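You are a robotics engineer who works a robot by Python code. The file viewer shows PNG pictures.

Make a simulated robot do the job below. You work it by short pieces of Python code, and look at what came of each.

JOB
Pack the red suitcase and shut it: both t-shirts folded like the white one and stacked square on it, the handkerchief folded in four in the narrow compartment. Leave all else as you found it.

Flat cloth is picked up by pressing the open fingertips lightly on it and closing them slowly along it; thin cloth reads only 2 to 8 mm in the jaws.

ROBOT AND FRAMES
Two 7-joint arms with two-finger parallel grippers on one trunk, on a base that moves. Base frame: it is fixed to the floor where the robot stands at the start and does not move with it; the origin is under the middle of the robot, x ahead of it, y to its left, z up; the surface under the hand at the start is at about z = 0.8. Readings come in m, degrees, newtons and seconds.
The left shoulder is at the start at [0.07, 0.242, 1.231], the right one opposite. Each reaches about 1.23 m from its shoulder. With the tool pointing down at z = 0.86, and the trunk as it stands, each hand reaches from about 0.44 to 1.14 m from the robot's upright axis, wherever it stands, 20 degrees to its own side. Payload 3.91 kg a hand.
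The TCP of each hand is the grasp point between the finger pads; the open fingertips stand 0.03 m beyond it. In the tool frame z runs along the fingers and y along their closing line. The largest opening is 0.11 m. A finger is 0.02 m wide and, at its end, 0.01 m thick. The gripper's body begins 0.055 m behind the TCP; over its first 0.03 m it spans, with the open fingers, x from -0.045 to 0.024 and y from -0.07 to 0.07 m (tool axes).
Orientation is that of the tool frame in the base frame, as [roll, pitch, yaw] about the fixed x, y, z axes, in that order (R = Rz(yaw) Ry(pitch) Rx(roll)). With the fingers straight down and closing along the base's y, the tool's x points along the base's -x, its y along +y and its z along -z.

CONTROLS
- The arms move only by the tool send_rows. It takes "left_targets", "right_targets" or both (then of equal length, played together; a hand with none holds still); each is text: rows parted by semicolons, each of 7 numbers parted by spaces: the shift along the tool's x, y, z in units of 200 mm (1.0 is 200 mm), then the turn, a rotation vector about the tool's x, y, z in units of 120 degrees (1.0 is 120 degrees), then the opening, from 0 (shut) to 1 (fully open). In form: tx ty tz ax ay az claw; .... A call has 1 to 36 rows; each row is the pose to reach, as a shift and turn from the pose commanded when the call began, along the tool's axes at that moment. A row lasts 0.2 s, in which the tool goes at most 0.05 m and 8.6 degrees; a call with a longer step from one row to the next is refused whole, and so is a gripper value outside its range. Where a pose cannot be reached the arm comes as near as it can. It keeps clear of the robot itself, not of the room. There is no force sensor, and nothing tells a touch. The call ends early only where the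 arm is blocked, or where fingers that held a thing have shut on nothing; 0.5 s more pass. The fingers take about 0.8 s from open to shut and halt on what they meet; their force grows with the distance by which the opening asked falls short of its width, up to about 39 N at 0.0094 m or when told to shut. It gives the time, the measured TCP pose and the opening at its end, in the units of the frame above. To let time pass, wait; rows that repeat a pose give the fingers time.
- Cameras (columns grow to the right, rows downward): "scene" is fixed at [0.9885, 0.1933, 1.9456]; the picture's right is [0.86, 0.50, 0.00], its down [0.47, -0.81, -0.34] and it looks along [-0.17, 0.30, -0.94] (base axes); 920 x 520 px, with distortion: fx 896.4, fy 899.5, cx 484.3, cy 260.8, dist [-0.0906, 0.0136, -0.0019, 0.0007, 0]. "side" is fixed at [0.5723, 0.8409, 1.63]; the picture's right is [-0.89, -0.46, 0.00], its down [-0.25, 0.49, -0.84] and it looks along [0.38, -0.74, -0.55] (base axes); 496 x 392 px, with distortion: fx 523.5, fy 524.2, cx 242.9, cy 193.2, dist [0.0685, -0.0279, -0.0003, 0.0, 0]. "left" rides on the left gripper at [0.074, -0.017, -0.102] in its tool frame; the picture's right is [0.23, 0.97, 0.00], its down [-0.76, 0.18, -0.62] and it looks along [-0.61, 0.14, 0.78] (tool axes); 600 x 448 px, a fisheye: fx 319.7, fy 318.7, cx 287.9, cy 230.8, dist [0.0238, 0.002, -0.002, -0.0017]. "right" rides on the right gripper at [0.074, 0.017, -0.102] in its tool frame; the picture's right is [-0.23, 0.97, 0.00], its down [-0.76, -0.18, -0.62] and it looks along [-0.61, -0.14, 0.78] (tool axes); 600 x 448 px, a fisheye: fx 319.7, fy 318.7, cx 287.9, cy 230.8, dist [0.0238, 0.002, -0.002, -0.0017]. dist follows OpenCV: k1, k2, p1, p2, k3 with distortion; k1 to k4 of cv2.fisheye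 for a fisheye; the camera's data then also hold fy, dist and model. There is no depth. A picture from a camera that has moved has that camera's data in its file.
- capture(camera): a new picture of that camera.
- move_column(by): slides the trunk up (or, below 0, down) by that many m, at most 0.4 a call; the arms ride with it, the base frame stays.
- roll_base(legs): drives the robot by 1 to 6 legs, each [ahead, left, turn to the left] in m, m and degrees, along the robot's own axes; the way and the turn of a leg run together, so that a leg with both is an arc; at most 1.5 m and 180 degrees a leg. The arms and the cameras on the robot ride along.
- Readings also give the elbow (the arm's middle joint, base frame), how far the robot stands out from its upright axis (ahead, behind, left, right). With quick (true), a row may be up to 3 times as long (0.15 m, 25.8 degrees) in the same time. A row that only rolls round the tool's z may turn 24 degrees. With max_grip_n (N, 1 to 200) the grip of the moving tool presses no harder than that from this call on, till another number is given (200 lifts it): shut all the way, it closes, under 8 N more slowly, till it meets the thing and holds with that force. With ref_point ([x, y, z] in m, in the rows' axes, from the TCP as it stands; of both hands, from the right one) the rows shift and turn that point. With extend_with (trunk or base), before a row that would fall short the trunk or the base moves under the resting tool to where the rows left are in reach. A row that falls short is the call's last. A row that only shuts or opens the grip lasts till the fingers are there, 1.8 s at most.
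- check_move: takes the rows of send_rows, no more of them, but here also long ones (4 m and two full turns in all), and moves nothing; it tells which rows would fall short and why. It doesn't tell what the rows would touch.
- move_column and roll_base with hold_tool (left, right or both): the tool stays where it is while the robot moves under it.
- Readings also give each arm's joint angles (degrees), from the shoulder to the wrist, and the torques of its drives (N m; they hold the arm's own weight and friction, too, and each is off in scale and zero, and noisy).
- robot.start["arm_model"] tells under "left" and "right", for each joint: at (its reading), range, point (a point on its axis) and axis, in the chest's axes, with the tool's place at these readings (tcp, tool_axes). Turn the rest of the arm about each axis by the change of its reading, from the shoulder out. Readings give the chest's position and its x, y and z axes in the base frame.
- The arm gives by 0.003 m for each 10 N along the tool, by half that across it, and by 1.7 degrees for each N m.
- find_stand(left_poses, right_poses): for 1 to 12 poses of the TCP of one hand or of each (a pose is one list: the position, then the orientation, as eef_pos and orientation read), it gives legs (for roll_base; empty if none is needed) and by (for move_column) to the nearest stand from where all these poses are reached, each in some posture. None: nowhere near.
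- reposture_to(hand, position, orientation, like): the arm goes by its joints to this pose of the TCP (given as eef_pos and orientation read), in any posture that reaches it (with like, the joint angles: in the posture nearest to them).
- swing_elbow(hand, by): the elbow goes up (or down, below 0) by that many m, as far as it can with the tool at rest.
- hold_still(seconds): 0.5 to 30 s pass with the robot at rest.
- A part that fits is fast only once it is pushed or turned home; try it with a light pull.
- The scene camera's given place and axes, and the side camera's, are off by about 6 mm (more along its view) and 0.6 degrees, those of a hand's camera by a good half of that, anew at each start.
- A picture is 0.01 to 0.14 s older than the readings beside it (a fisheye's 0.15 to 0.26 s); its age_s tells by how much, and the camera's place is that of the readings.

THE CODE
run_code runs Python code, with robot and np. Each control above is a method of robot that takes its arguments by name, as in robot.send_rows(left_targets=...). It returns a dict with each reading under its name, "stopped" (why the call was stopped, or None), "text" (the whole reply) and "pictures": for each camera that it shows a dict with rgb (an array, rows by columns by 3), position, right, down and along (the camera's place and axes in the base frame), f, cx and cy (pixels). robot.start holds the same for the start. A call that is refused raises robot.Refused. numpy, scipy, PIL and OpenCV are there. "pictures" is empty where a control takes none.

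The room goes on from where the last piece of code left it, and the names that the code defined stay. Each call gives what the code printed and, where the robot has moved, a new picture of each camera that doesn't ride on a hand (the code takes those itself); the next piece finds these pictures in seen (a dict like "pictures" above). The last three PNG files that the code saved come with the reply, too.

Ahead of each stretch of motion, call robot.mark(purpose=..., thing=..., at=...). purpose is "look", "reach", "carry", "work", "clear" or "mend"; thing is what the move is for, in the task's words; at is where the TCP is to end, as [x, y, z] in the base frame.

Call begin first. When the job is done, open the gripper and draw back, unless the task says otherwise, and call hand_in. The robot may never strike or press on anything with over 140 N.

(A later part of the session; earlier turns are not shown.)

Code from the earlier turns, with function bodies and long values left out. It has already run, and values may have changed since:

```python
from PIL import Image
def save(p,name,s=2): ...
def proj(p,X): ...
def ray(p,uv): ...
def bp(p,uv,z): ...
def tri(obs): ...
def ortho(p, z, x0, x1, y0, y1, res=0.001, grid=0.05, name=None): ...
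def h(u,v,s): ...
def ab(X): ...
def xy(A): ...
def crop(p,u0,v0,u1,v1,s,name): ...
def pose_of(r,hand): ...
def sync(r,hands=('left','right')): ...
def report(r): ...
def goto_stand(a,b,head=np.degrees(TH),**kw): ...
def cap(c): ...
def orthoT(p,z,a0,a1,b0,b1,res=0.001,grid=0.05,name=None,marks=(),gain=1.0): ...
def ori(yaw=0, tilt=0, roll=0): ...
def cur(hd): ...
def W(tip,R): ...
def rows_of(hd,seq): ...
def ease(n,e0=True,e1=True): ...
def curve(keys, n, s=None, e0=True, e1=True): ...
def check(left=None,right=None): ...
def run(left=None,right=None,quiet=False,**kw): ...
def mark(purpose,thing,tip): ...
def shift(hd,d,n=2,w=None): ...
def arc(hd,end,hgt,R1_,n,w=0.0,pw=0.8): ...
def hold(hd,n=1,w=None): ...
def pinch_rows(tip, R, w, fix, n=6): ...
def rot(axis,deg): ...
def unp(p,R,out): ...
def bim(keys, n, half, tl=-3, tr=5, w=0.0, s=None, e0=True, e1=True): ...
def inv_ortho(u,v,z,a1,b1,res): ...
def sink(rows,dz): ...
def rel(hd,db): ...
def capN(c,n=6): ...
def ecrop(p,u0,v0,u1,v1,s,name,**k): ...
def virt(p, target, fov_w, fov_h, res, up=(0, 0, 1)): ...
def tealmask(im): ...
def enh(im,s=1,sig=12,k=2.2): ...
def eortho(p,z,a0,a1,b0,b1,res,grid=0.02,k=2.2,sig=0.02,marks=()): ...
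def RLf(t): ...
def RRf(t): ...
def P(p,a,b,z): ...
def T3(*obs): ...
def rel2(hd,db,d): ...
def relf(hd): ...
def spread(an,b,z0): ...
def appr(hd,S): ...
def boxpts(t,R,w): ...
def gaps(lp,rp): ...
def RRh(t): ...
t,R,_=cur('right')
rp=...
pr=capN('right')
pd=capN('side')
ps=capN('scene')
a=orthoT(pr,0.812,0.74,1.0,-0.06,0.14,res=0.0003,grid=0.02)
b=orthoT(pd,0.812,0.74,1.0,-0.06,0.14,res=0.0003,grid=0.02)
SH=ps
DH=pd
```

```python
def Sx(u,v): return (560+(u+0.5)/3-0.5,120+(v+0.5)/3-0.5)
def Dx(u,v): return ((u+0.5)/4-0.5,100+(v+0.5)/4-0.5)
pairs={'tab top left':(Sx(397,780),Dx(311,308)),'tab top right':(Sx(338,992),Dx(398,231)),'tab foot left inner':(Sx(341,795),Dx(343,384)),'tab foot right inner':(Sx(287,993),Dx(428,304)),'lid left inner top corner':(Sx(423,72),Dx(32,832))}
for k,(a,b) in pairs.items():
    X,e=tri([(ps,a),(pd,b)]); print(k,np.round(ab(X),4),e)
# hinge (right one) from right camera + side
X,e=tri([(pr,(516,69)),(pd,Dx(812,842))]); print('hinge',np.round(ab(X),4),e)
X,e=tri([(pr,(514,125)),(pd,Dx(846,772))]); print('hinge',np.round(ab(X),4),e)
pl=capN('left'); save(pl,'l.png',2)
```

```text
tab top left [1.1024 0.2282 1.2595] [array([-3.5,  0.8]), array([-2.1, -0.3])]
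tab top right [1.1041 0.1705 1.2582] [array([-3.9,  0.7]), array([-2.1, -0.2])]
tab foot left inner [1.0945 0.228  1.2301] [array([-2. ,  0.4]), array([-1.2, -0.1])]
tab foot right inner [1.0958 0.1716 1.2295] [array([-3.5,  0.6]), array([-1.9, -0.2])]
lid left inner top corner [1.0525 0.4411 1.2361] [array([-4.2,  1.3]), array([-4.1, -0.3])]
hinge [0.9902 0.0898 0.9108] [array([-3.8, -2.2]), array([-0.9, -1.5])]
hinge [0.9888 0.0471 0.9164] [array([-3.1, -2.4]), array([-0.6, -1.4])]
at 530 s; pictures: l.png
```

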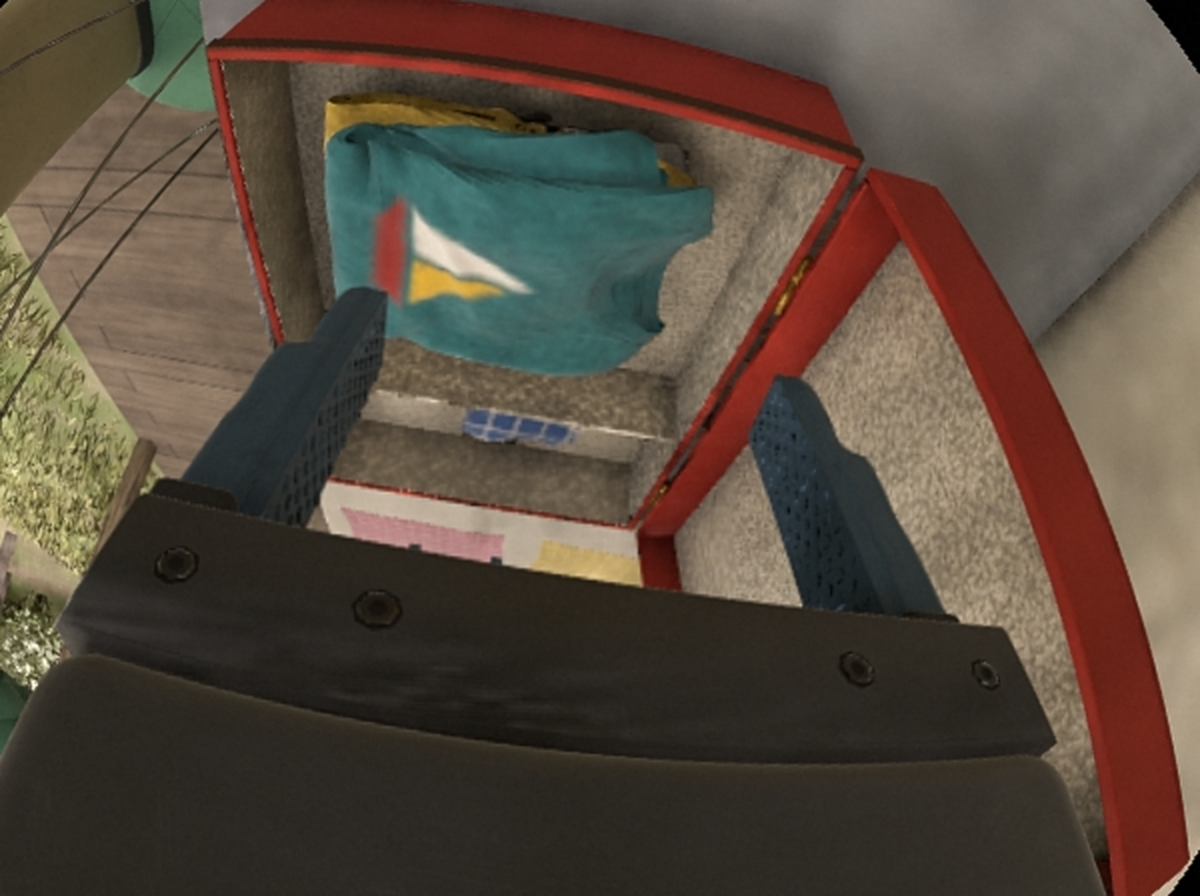

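```python
for k,obs in {'far-left rim':[(pl,(430.5,78)),(ps,(589,258))],'near-left rim':[(pl,(104,22)),(ps,(333,173))],'far-right rim':[(pl,(316,263.5)),(pr,(501.5,192.5))],
 'hingeL a':[(pl,(403,129)),(ps,(572.5,310))],'hingeL b':[(pl,(390,157)),(ps,(562,347))],'lid hinge corner':[(pl,(434,85)),(ps,(593,260))],'near-right rim':[(pl,(166,241)),(pr,(162,256))]}.items():
    X,e=tri(obs); print(k,np.round(ab(X),4),e)
```

```text
far-left rim [0.993  0.4444 0.8807] [array([-1.4,  0. ]), array([ 1.2, -0.3])]
near-left rim [0.6391 0.4366 0.8807] [array([0.4, 0.1]), array([-0.2, -0.2])]
far-right rim [ 1.0035 -0.0334  0.8938] [array([0.8, 0.9]), array([-2.6, -0.9])]
hingeL a [0.9953 0.3697 0.8871] [array([-0.7,  0. ]), array([ 0.7, -0.1])]
hingeL b [0.9995 0.3206 0.8897] [array([-1.4, -0. ]), array([ 1.6, -0.2])]
lid hinge corner [0.9983 0.4411 0.8868] [array([-1.,  0.]), array([ 0.9, -0.2])]
near-right rim [ 0.6676 -0.0398  0.8977] [array([-0.7,  0.4]), array([ 1.2, -1. ])]
at 530 s; pictures: none, as the robot has not moved
```

```python
def RL_(p): return rot('z',1.3)@rot('b',p)@ori(0,0)
mark('reach','suitcase lid, its tab',(1.102,0.2,1.24))
rp=curve([cur('right'),((0.86,0.11,1.16),rot('b',-4)@ori(-58,0),0.07),((0.97,0.175,1.315),rot('b',-8)@ori(-20,0),0.085),((1.085,0.199,1.315),RL_(-8),0.088)],19)
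lp=curve([cur('left'),((0.78,0.63,1.0),ori(-90,-28),0.09)],10); lp+=[lp[-1]]*(len(rp)-len(lp))
c=check(lp,rp)
if 'every row' in c['text']:
    r=run(lp,rp)
    pr=capN('right'); ps=capN('scene'); pd=capN('side')
    save(pr,'r.png',2)
```

```text
left step [np.float64(0.024526266601814492), np.float64(0.7462439214582716)]
right step [np.float64(0.03698847330612261), np.float64(5.971269452205132)]
every row is in reach
left tip [0.7794 0.6305 0.9998] z-axis [ 0.   -0.47 -0.88] w 0.0909 err [-0.0008  0.0004 -0.0002] elbow [0.33 0.97 1.24] q [97.4, 84.2, -101.7, 116.6, 112.9, -70.8, -62.2]
right tip [1.0841 0.1988 1.3149] z-axis [ 0.14  0.01 -0.99] w 0.0885 err [-0.0009 -0.0005 -0.0001] elbow [ 0.71 -0.17  1.45] q [114.5, 16.7, -96.7, 69.0, -74.6, 93.2, -130.0]
t 534.5 stopped None base [0.129, 0.221, 8.7] chest z 1.2349
at 535 s; pictures: scene, side, r.png
```

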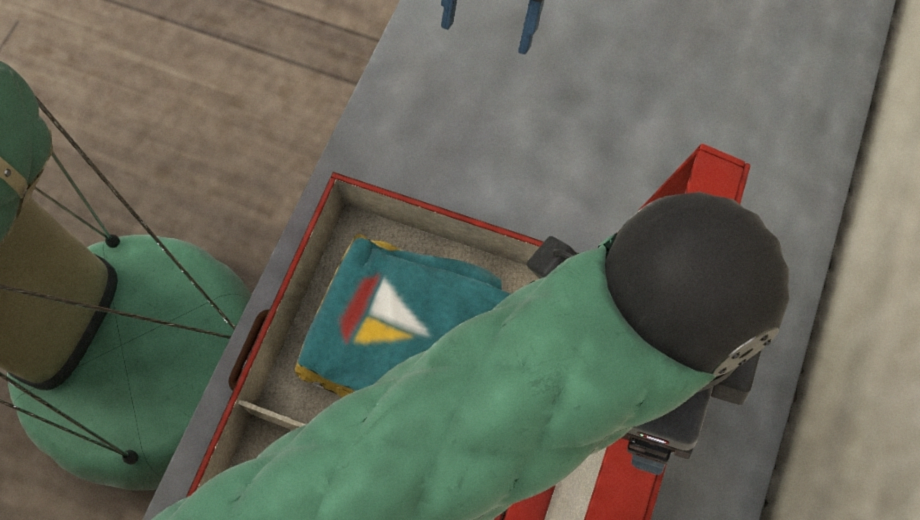

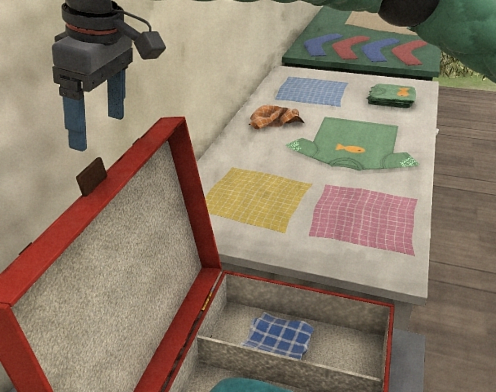

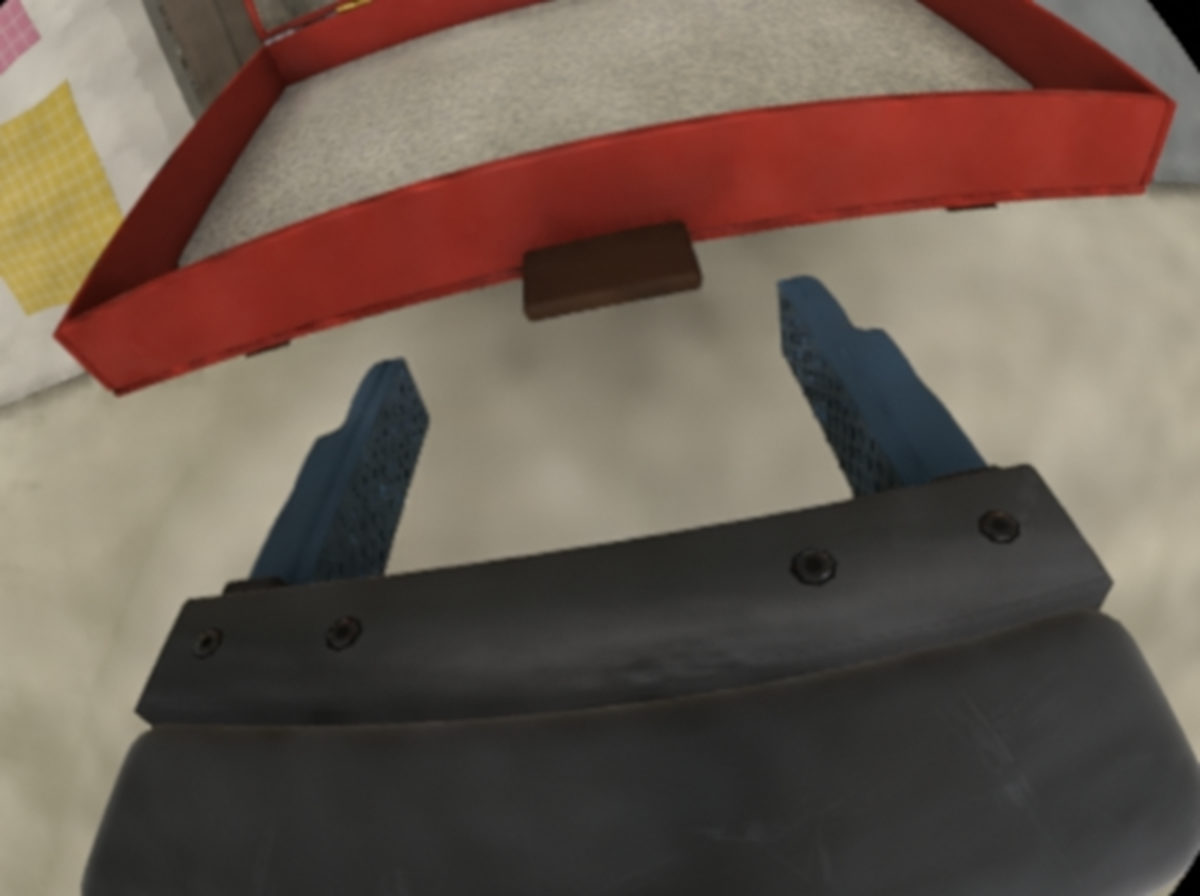

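```python
for k,obs in {'top left':[(pr,(349,139.5)),(DH,Dx(311,308)),(SH,Sx(397,780))],'top right':[(pr,(265,156)),(DH,Dx(398,231)),(SH,Sx(338,992))],'foot left':[(pr,(341.5,110.5)),(DH,Dx(343,384)),(SH,Sx(341,795))],'foot right':[(pr,(262,126.5)),(DH,Dx(428,304)),(SH,Sx(287,993))],
 'lid L':[(pr,(585,49)),(DH,Dx(32,832)),(SH,Sx(423,72))],'lid R':[(pr,(27,166.5)),(DH,Dx(738,70))]}.items():
    X,e=tri(obs); X2,e2=tri(obs[:2]); print(k,np.round(ab(X),4),np.round(ab(X2),4),e2)
# tips of the fingers in the side camera, to see its offset there
t,R,w_=cur('right')
for sgn in (1,-1): print(proj(pd,xy(t+sgn*(w_/2+0.005)*R[:,1])))
crop(pd,40,80,160,210,7,'d.png')
```

```text
top left [1.1005 0.232  1.2604] [1.0941 0.2359 1.2658] [array([-0.8, -1.7]), array([-0.8, -0.4])]
top right [1.1029 0.1752 1.2577] [1.0934 0.1833 1.2673] [array([-1.4, -2.6]), array([-1.2, -0.5])]
foot left [1.0928 0.2322 1.2316] [1.0874 0.2366 1.2374] [array([-1. , -1.9]), array([-1. , -0.4])]
foot right [1.0948 0.1754 1.2295] [1.0878 0.1816 1.2372] [array([-1.6, -2.6]), array([-1.4, -0.4])]
lid L [1.0509 0.4419 1.2374] [1.0479 0.4416 1.2381] [array([-0.5, -1.4]), array([-1.1, -0.4])]
lid R [ 1.0602 -0.0326  1.2358] [ 1.0602 -0.0326  1.2358] [array([-3.6, -0.7]), array([-1.7,  1. ])]
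[ 71.4268 148.6701]
[109.809  116.7996]
at 535 s; pictures: d.png
```

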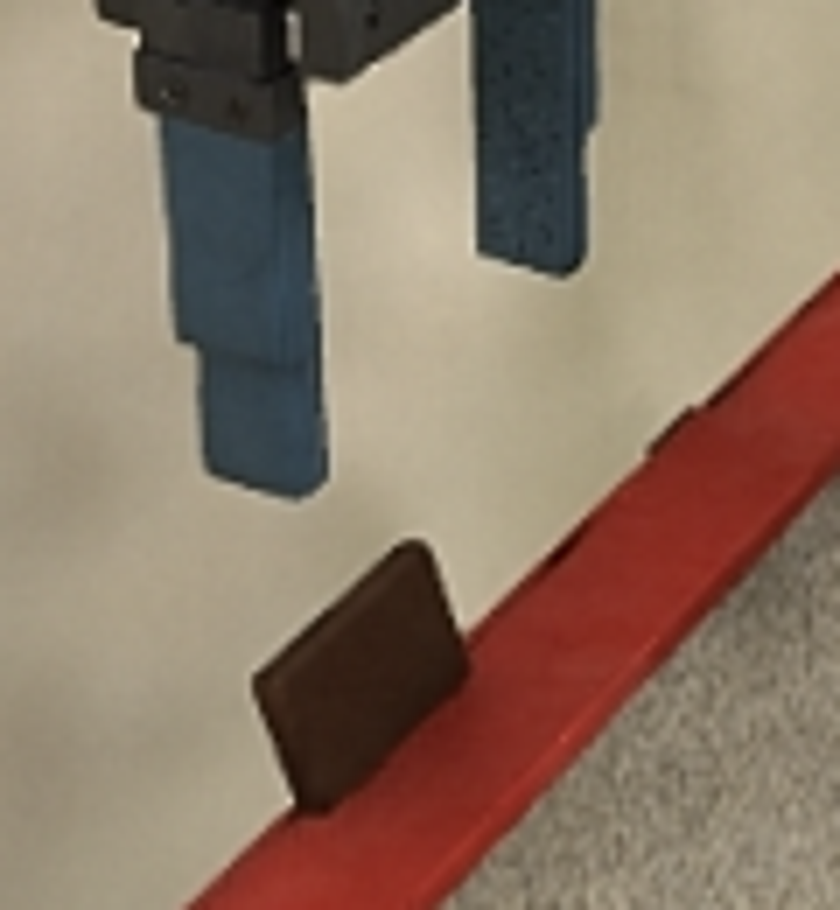

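```python
def Dc(u,v): return (Dx(u,v)[0]-6.4,Dx(u,v)[1])
for k,obs in {'top left':[(pr,(349,139.5)),(DH,Dc(311,308)),(SH,Sx(397,780))],'top right':[(pr,(265,156)),(DH,Dc(398,231)),(SH,Sx(338,992))],'foot left':[(pr,(341.5,110.5)),(DH,Dc(343,384)),(SH,Sx(341,795))],'foot right':[(pr,(262,126.5)),(DH,Dc(428,304)),(SH,Sx(287,993))],
 'lid L':[(pr,(585,49)),(DH,Dc(32,832)),(SH,Sx(423,72))],'lid R':[(pr,(27,166.5)),(DH,Dc(738,70))]}.items():
    X,e=tri(obs); X2,e2=tri(obs[:2]); print(k,np.round(ab(X),4),np.round(ab(X2),4),e2)
for sgn in (1,-1): print(proj(pr,xy(t+sgn*(w_/2)*R[:,1]+0.01*R[:,0])))
```

```text
top left [1.1035 0.2335 1.2592] [1.0994 0.2373 1.2637] [array([1.6, 3.5]), array([1.8, 0.8])]
top right [1.1061 0.1764 1.2567] [1.0995 0.1836 1.2646] [array([1.6, 2.9]), array([1.5, 0.6])]
foot left [1.0956 0.2337 1.2307] [1.0923 0.2382 1.2357] [array([1.6, 3. ]), array([1.8, 0.6])]
foot right [1.0979 0.1767 1.2287] [1.0932 0.1824 1.2353] [array([1.7, 2.6]), array([1.5, 0.4])]
lid L [1.0526 0.4434 1.2373] [1.0505 0.4439 1.2382] [array([0.7, 1.9]), array([1.6, 0.6])]
lid R [ 1.0592 -0.0146  1.2465] [ 1.0592 -0.0146  1.2465] [array([1.3, 0.2]), array([ 0.6, -0.4])]
[377.9095 150.3511]
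[196.4416 187.6278]
at 535 s; pictures: none, as the robot has not moved
```

```python
def Rc(u,v): return (u-7.3,v+7.3)
for k,obs in {'top left':[(pr,Rc(349,139.5)),(DH,Dc(311,308)),(SH,Sx(397,780))],'top right':[(pr,Rc(265,156)),(DH,Dc(398,231)),(SH,Sx(338,992))],'foot left':[(pr,Rc(341.5,110.5)),(DH,Dc(343,384)),(SH,Sx(341,795))],'foot right':[(pr,Rc(262,126.5)),(DH,Dc(428,304)),(SH,Sx(287,993))]}.items():
    X,e=tri(obs); X2,e2=tri(obs[:2]); print(k,np.round(ab(X),4),np.round(ab(X2),4),e2)
```

```text
top left [1.1053 0.2311 1.2593] [1.1048 0.2322 1.2603] [array([0.8, 1.7]), array([0.9, 0.4])]
top right [1.1074 0.174  1.2576] [1.1057 0.1765 1.2602] [array([0.9, 1.6]), array([0.8, 0.3])]
foot left [1.0977 0.2311 1.2305] [1.098  0.2325 1.2315] [array([0.8, 1.5]), array([0.9, 0.3])]
foot right [1.0994 0.174  1.2294] [1.0996 0.1747 1.2299] [array([1. , 1.5]), array([1. , 0.3])]
at 535 s; pictures: none, as the robot has not moved
```

```python
HA,HZ=1.002,0.886; G0=np.array([1.105,0.203,1.249]); rad=np.hypot(G0[0]-HA,G0[2]-HZ); ph0=np.degrees(np.arctan2(G0[2]-HZ,HA-G0[0])); print(rad,ph0)
def lidpose(done,w=0.0):
    ph=np.radians(ph0-done); a=HA-rad*np.cos(ph); g=np.array([a,G0[1]+(a-G0[0])*np.tan(np.radians(1.3)),HZ+rad*np.sin(ph)])
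    R=RL_(-8-6*done/99); return (g+0.010*R[:,2],R,w)
t0,R0_,_=lidpose(0)
rp=curve([cur('right'),(t0-0.03*R0_[:,2],R0_,0.085),(t0,R0_,0.08)],6)+[(t0,R0_,0.0)]
r=run(right=rp,max_grip_n=14)
ARC=[lidpose(99.2*u) for u in ease(34)]
c=check(right=ARC)
pr=capN('right',3); pd=capN('side',3); save(pr,'r.png',1.5); crop(pd,40,100,160,230,6,'d.png')
```

```text
0.3773300942146015 105.84110810288975
left tip [0.7798 0.6309 0.9994] z-axis [ 0.   -0.47 -0.88] w 0.0909 err [-0.0005  0.0009 -0.0007] elbow [0.33 0.97 1.24] q [97.3, 84.2, -101.8, 116.6, 112.8, -70.7, -62.2]
right tip [1.1057 0.2042 1.2391] z-axis [ 0.14 -0.   -0.99] w 0.0601 err [-0.0008  0.0011 -0.    ] elbow [ 0.73 -0.17  1.42] q [110.5, 16.3, -98.8, 69.2, -77.0, 88.9, -130.0]
t 538.0 stopped None base [0.129, 0.221, 8.7] chest z 1.2357
right step [np.float64(0.024074024114572736), np.float64(0.2208809034780983)]
every row is in reach
at 538 s; pictures: scene, side, r.png, d.png
```

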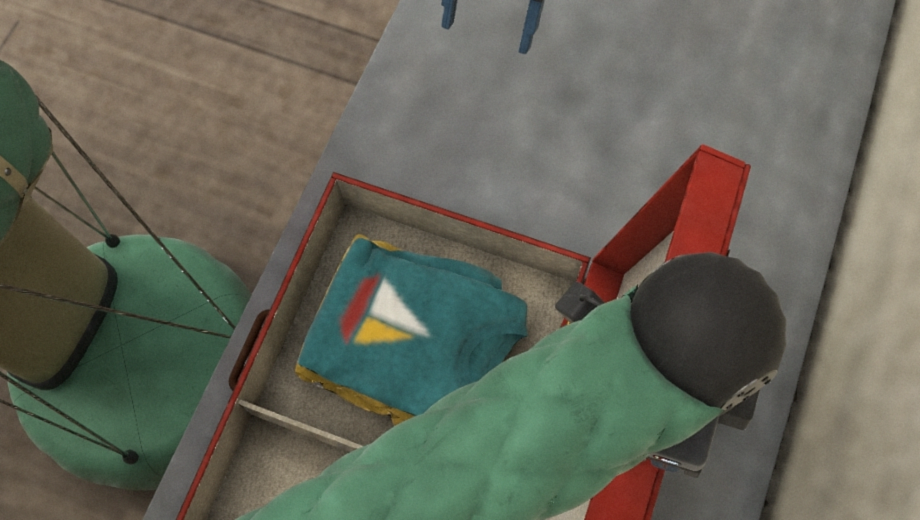

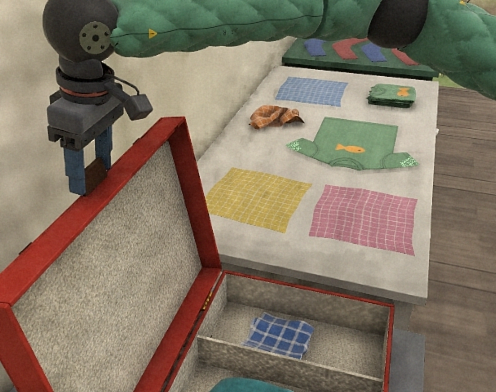

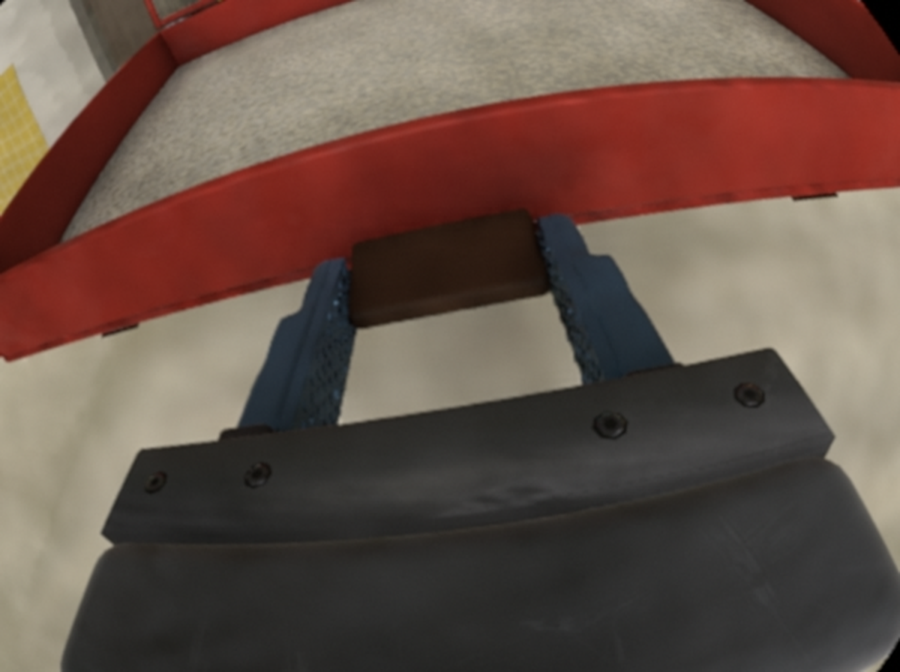

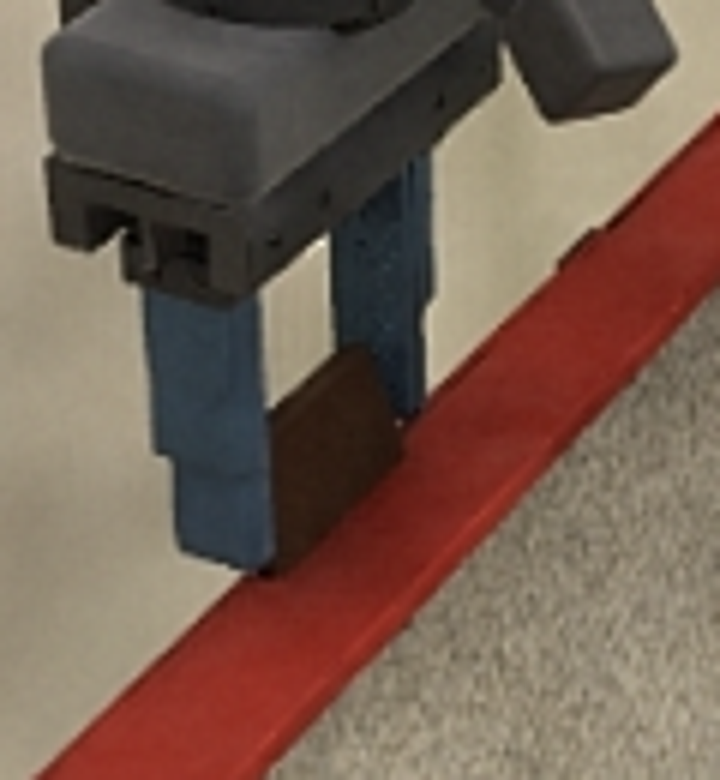

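```python
mark('work','suitcase lid, shut it',ARC[-1][0])
r=run(right=ARC[:19])
pr=capN('right',3); pl=capN('left',3); save(pr,'r.png',1.5); save(pl,'l.png',1.5)
```

```text
left tip [0.7798 0.631  0.9993] z-axis [ 0.   -0.47 -0.88] w 0.0909 err [-0.0005  0.001  -0.0008] elbow [0.33 0.97 1.24] q [97.2, 84.0, -101.8, 116.3, 113.0, -70.7, -62.4]
right tip [0.7551 0.1954 1.1612] z-axis [ 0.2   0.   -0.98] w 0.0601 err [-0.0014  0.0001  0.0004] elbow [ 0.66 -0.31  1.44] q [116.4, 31.7, -99.6, 125.0, -81.2, 80.9, -90.2]
t 542.6 stopped None base [0.129, 0.221, 8.7] chest z 1.2353
at 543 s; pictures: scene, side, r.png, l.png
```

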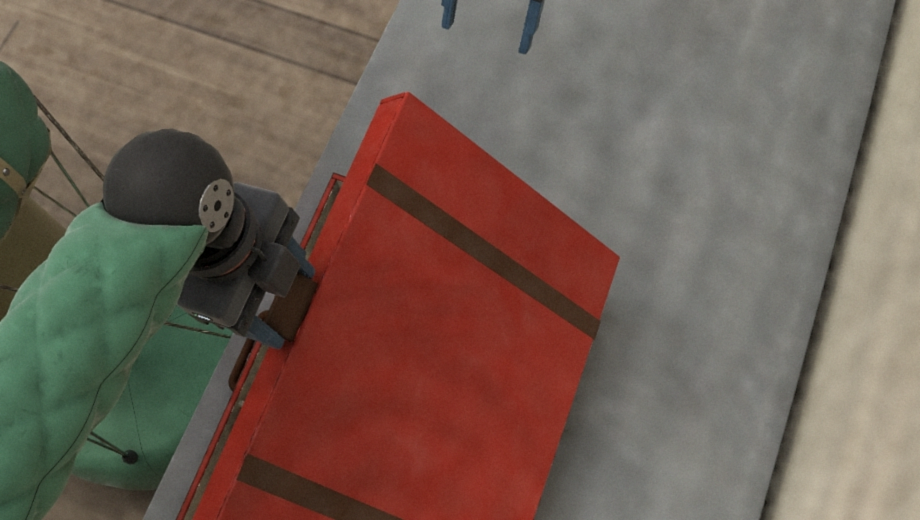

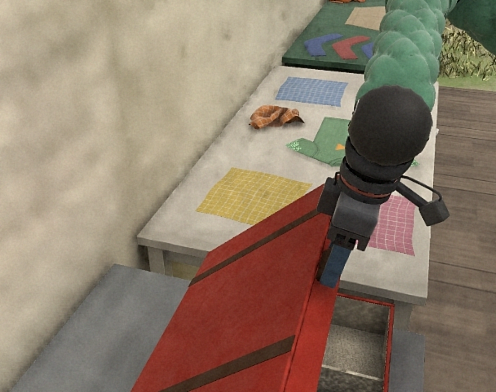

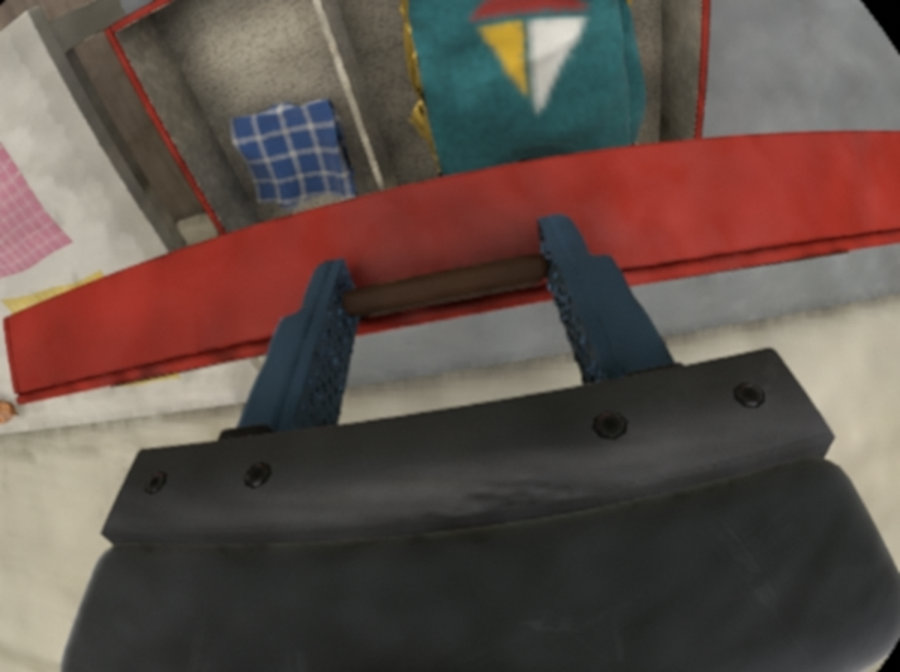

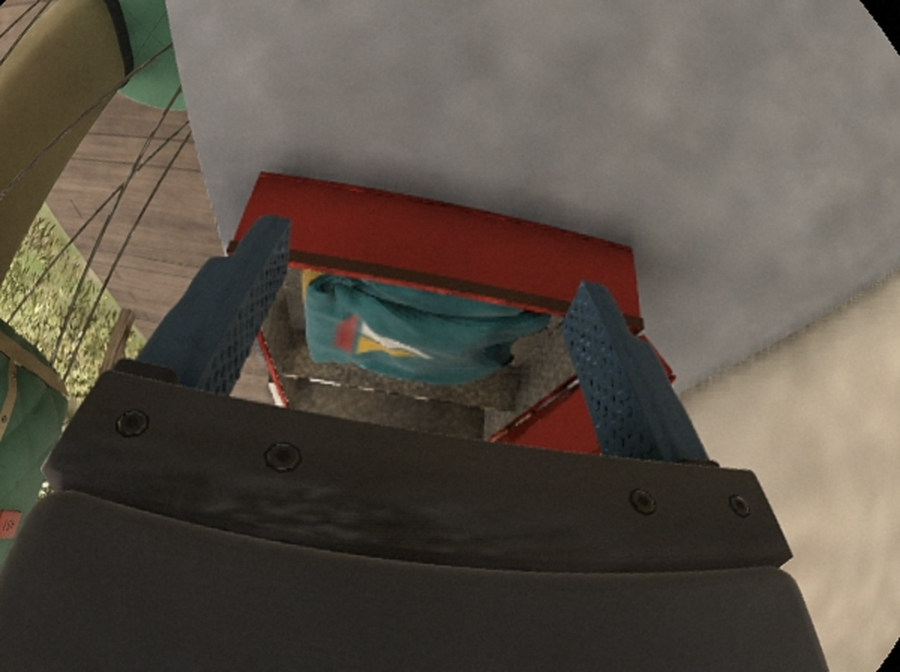

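```python
r=run(right=ARC[19:])
pr=capN('right'); pl=capN('left'); save(pr,'r.png',2); crop(pl,100,80,480,300,3,'l.png')
```

```text
left tip [0.78   0.6307 0.9993] z-axis [ 0.   -0.47 -0.88] w 0.0909 err [-0.0002  0.0007 -0.0008] elbow [0.33 0.97 1.24] q [97.2, 84.0, -101.8, 116.4, 112.9, -70.7, -62.3]
right tip [0.6295 0.1921 0.9201] z-axis [ 0.25  0.01 -0.97] w 0.0601 err [-0.0002 -0.0002  0.0002] elbow [ 0.73 -0.25  1.32] q [101.5, 24.9, -115.3, 140.5, -113.3, 75.2, -62.5]
t 546.0 stopped None base [0.1291, 0.221, 8.7] chest z 1.2354
at 546 s; pictures: scene, side, r.png, l.png
```

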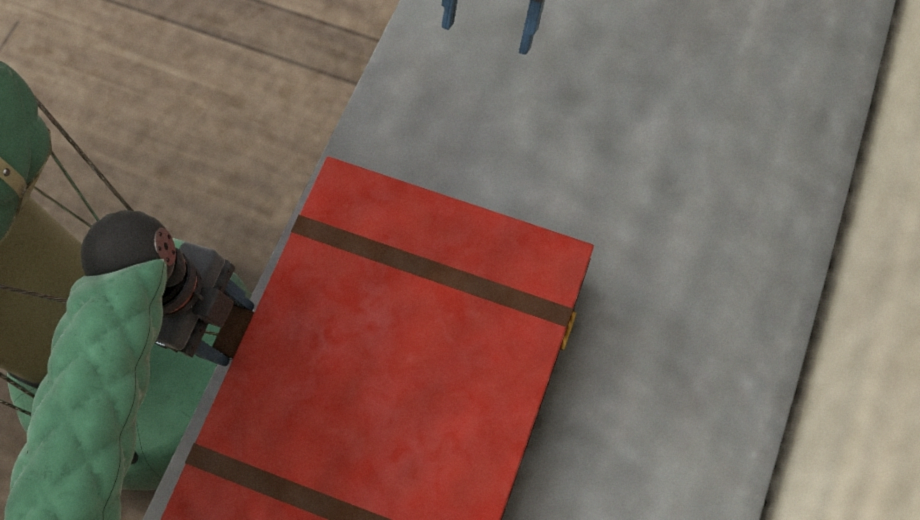

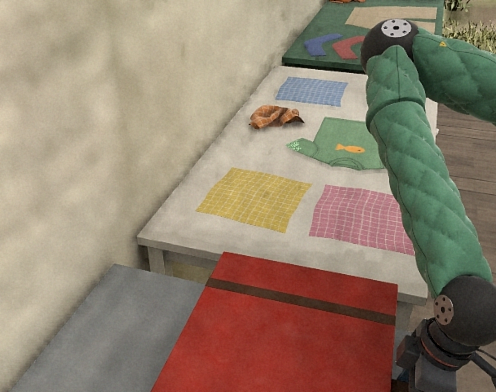

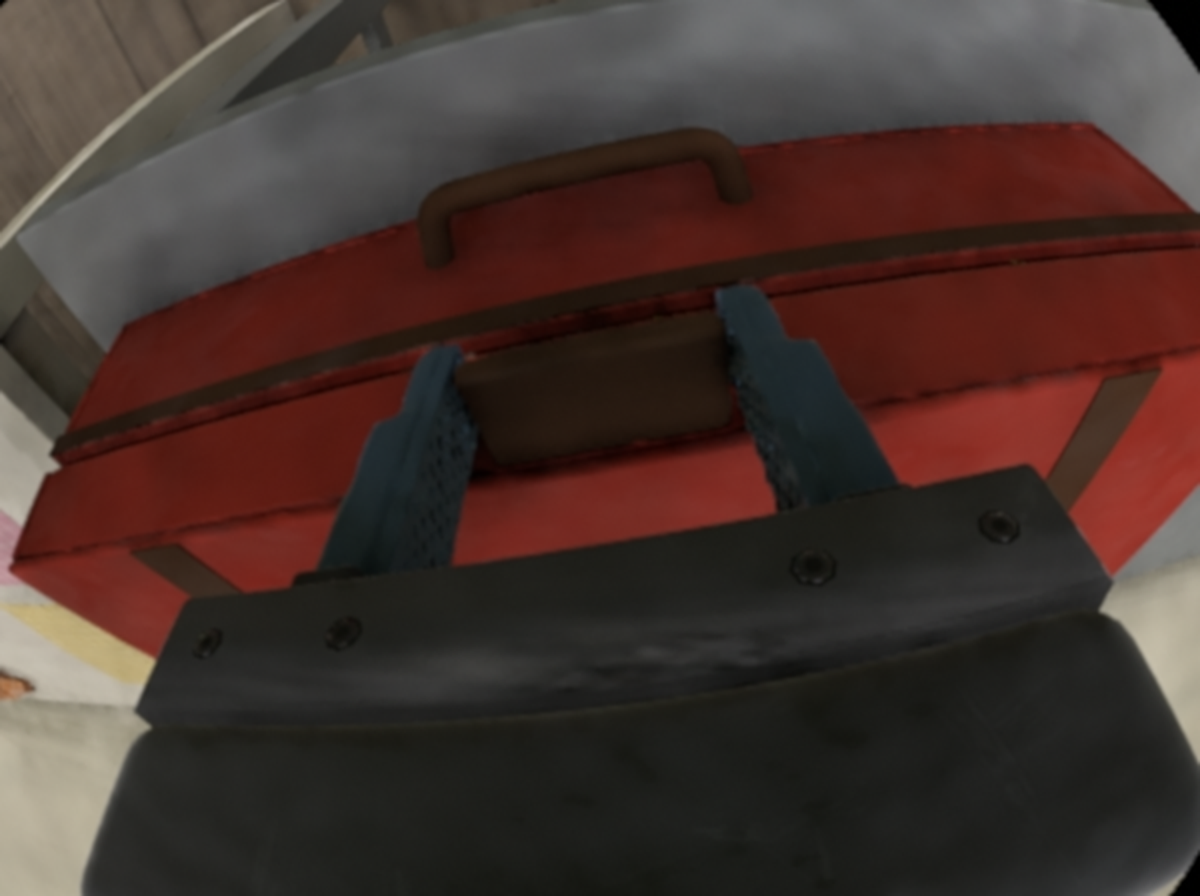

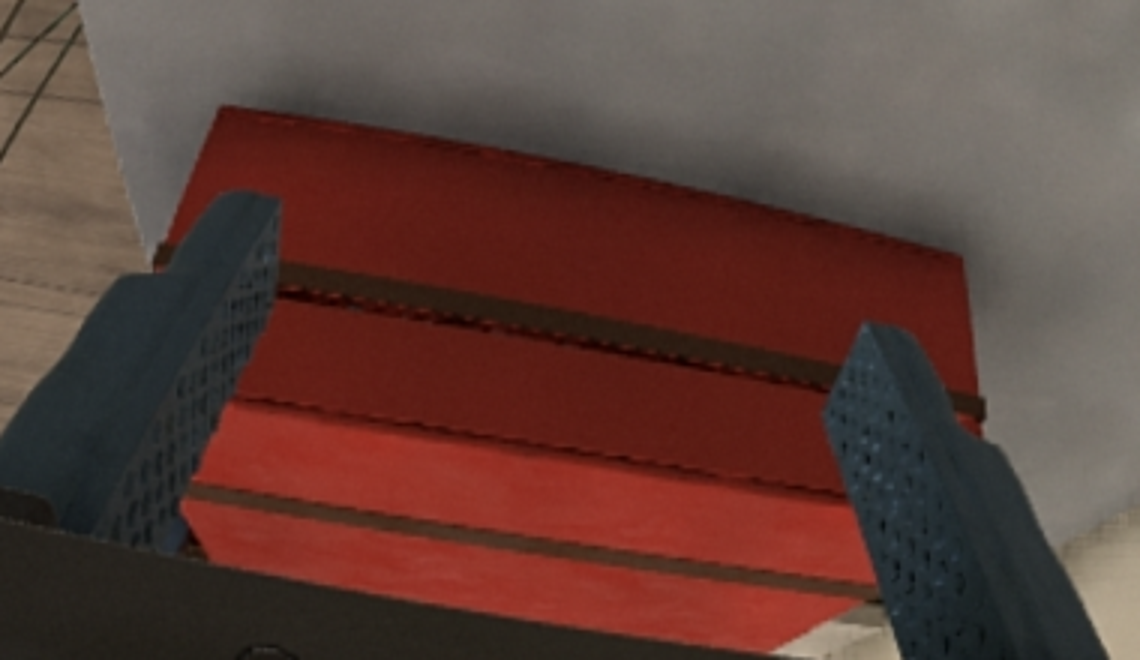

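```python
pl0=pl; pr0=pr
r=run(right=shift('right',[0,0,-0.011],4))
pr=capN('right'); pl=capN('left'); save(pr,'r.png',2); crop(pl,100,80,480,300,3,'l.png')
```

```text
left tip [0.7797 0.6309 0.9991] z-axis [ 0.   -0.47 -0.88] w 0.0909 err [-0.0006  0.0009 -0.001 ] elbow [0.33 0.97 1.24] q [97.2, 83.9, -101.8, 116.3, 112.9, -70.7, -62.4]
right tip [0.6288 0.1919 0.9147] z-axis [ 0.25  0.01 -0.97] w 0.0601 err [-0.0009 -0.0005  0.0058] elbow [ 0.73 -0.25  1.32] q [100.9, 24.9, -115.7, 140.4, -114.1, 75.2, -62.5]
t 547.0 stopped None base [0.129, 0.221, 8.7] chest z 1.2355
at 547 s; pictures: scene, side, r.png, l.png
```

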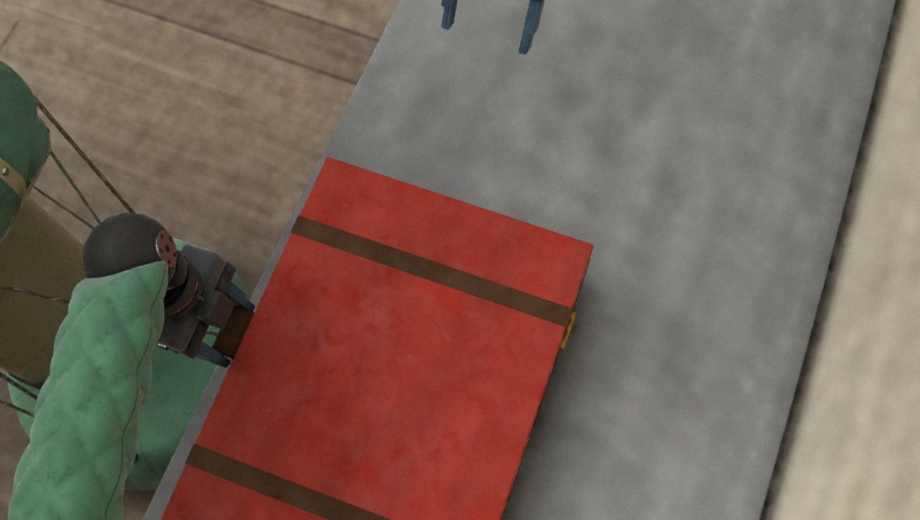

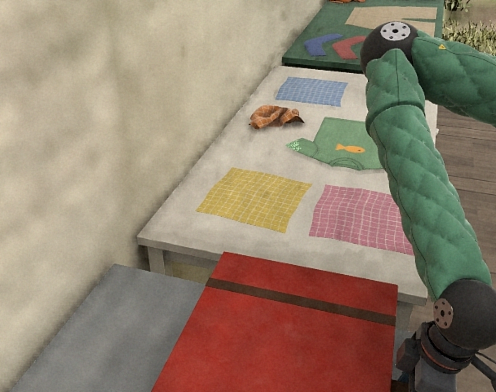

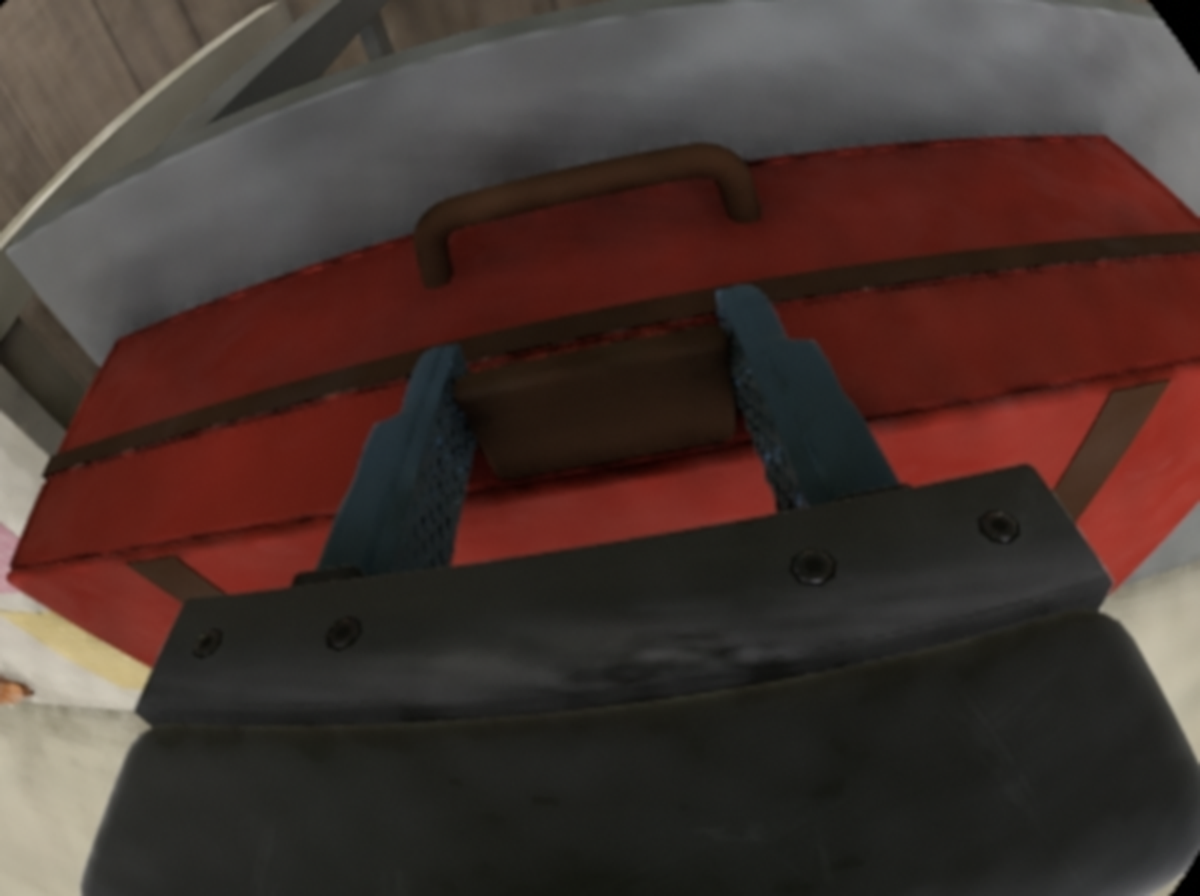

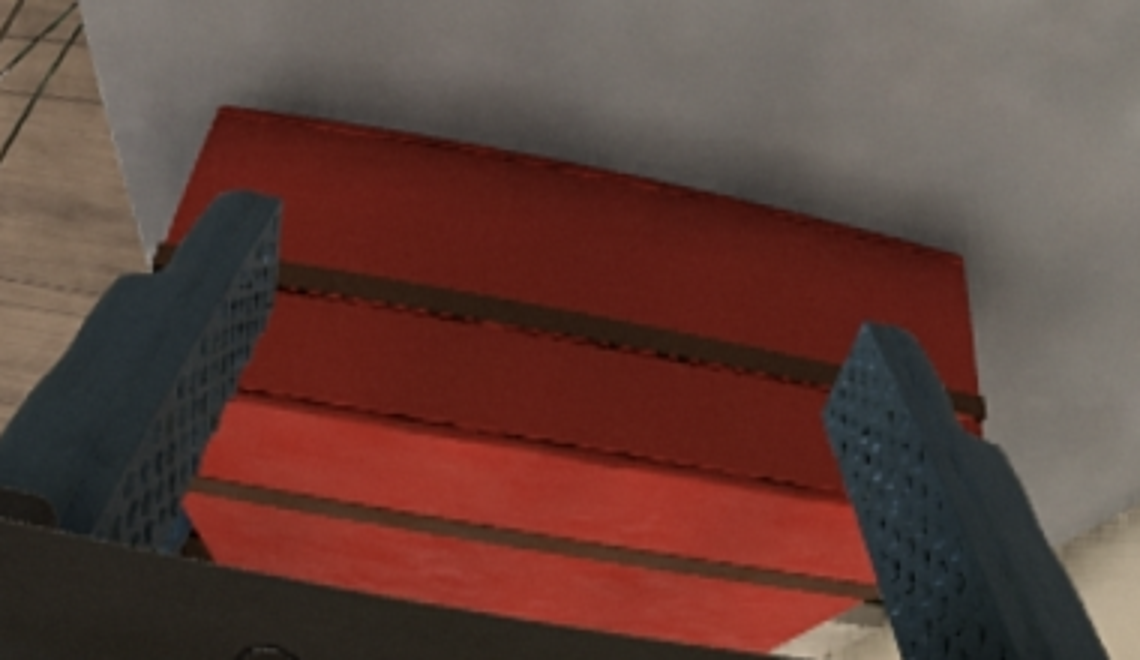

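```python
print(cur('right'))
print(cur('left'))
```

```text
(array([0.6296, 0.1922, 0.9089]), array([[-0.97  , -0.0227,  0.2421],
       [-0.022 ,  0.9997,  0.0055],
       [-0.2421,  0.    , -0.9702]]), 0.0)
(array([0.78, 0.63, 1.  ]), array([[-0.    ,  1.    ,  0.    ],
       [ 0.8829,  0.    , -0.4695],
       [-0.4695,  0.    , -0.8829]]), 0.09)
at 547 s; pictures: none, as the robot has not moved
```

```python
mark('clear','suitcase lid',(0.68,0.10,1.12))
t,R,w=cur('right')
t1=t+np.array([0,0,0.005])
s1=[(t+np.array([0,0,0.003]),R,0.07),(t1,R,0.085),(t1,R,0.092),(t1,R,0.092)]
s2=curve([(t1,R,0.092),(t1+np.array([-0.003,0,0.05]),R,0.092),(np.array([0.645,0.17,1.03]),RL_(-10),0.092),(np.array([0.68,0.08,1.12]),RL_(-5),0.092)],10)
r=check(right=s1+s2)
```

```text
right step [np.float64(0.031753767946100894), np.float64(1.6690899149131955)]
every row is in reach
at 547 s; pictures: scene, side
```

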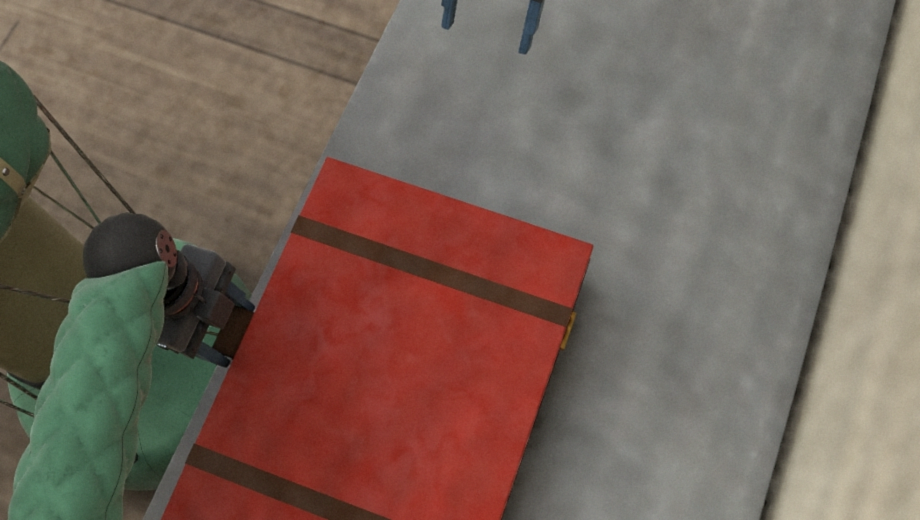

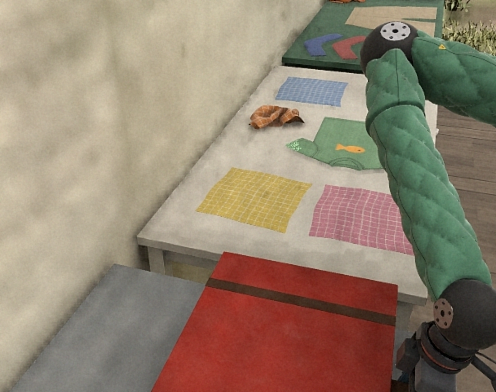

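```python
pL0=capN('left',4)
r=run(right=s1+s2)
pL=capN('left',4); pR=capN('right',4)
save(pL0,'l0.png',2); save(pL,'l1.png',2); save(pR,'r1.png',2)
```

```text
left tip [0.7799 0.6309 0.9994] z-axis [ 0.   -0.47 -0.88] w 0.0909 err [-0.0004  0.0009 -0.0007] elbow [0.33 0.97 1.24] q [97.2, 84.0, -101.8, 116.1, 113.1, -70.7, -62.6]
right tip [0.6793 0.0798 1.1206] z-axis [ 0.09  0.   -1.  ] w 0.0917 err [-0.0007 -0.0004  0.0006] elbow [ 0.59 -0.42  1.41] q [116.6, 46.0, -103.1, 136.9, -78.1, 80.8, -93.4]
t 550.7 stopped None base [0.129, 0.221, 8.7] chest z 1.2348
at 551 s; pictures: scene, side, l0.png, l1.png, r1.png
```

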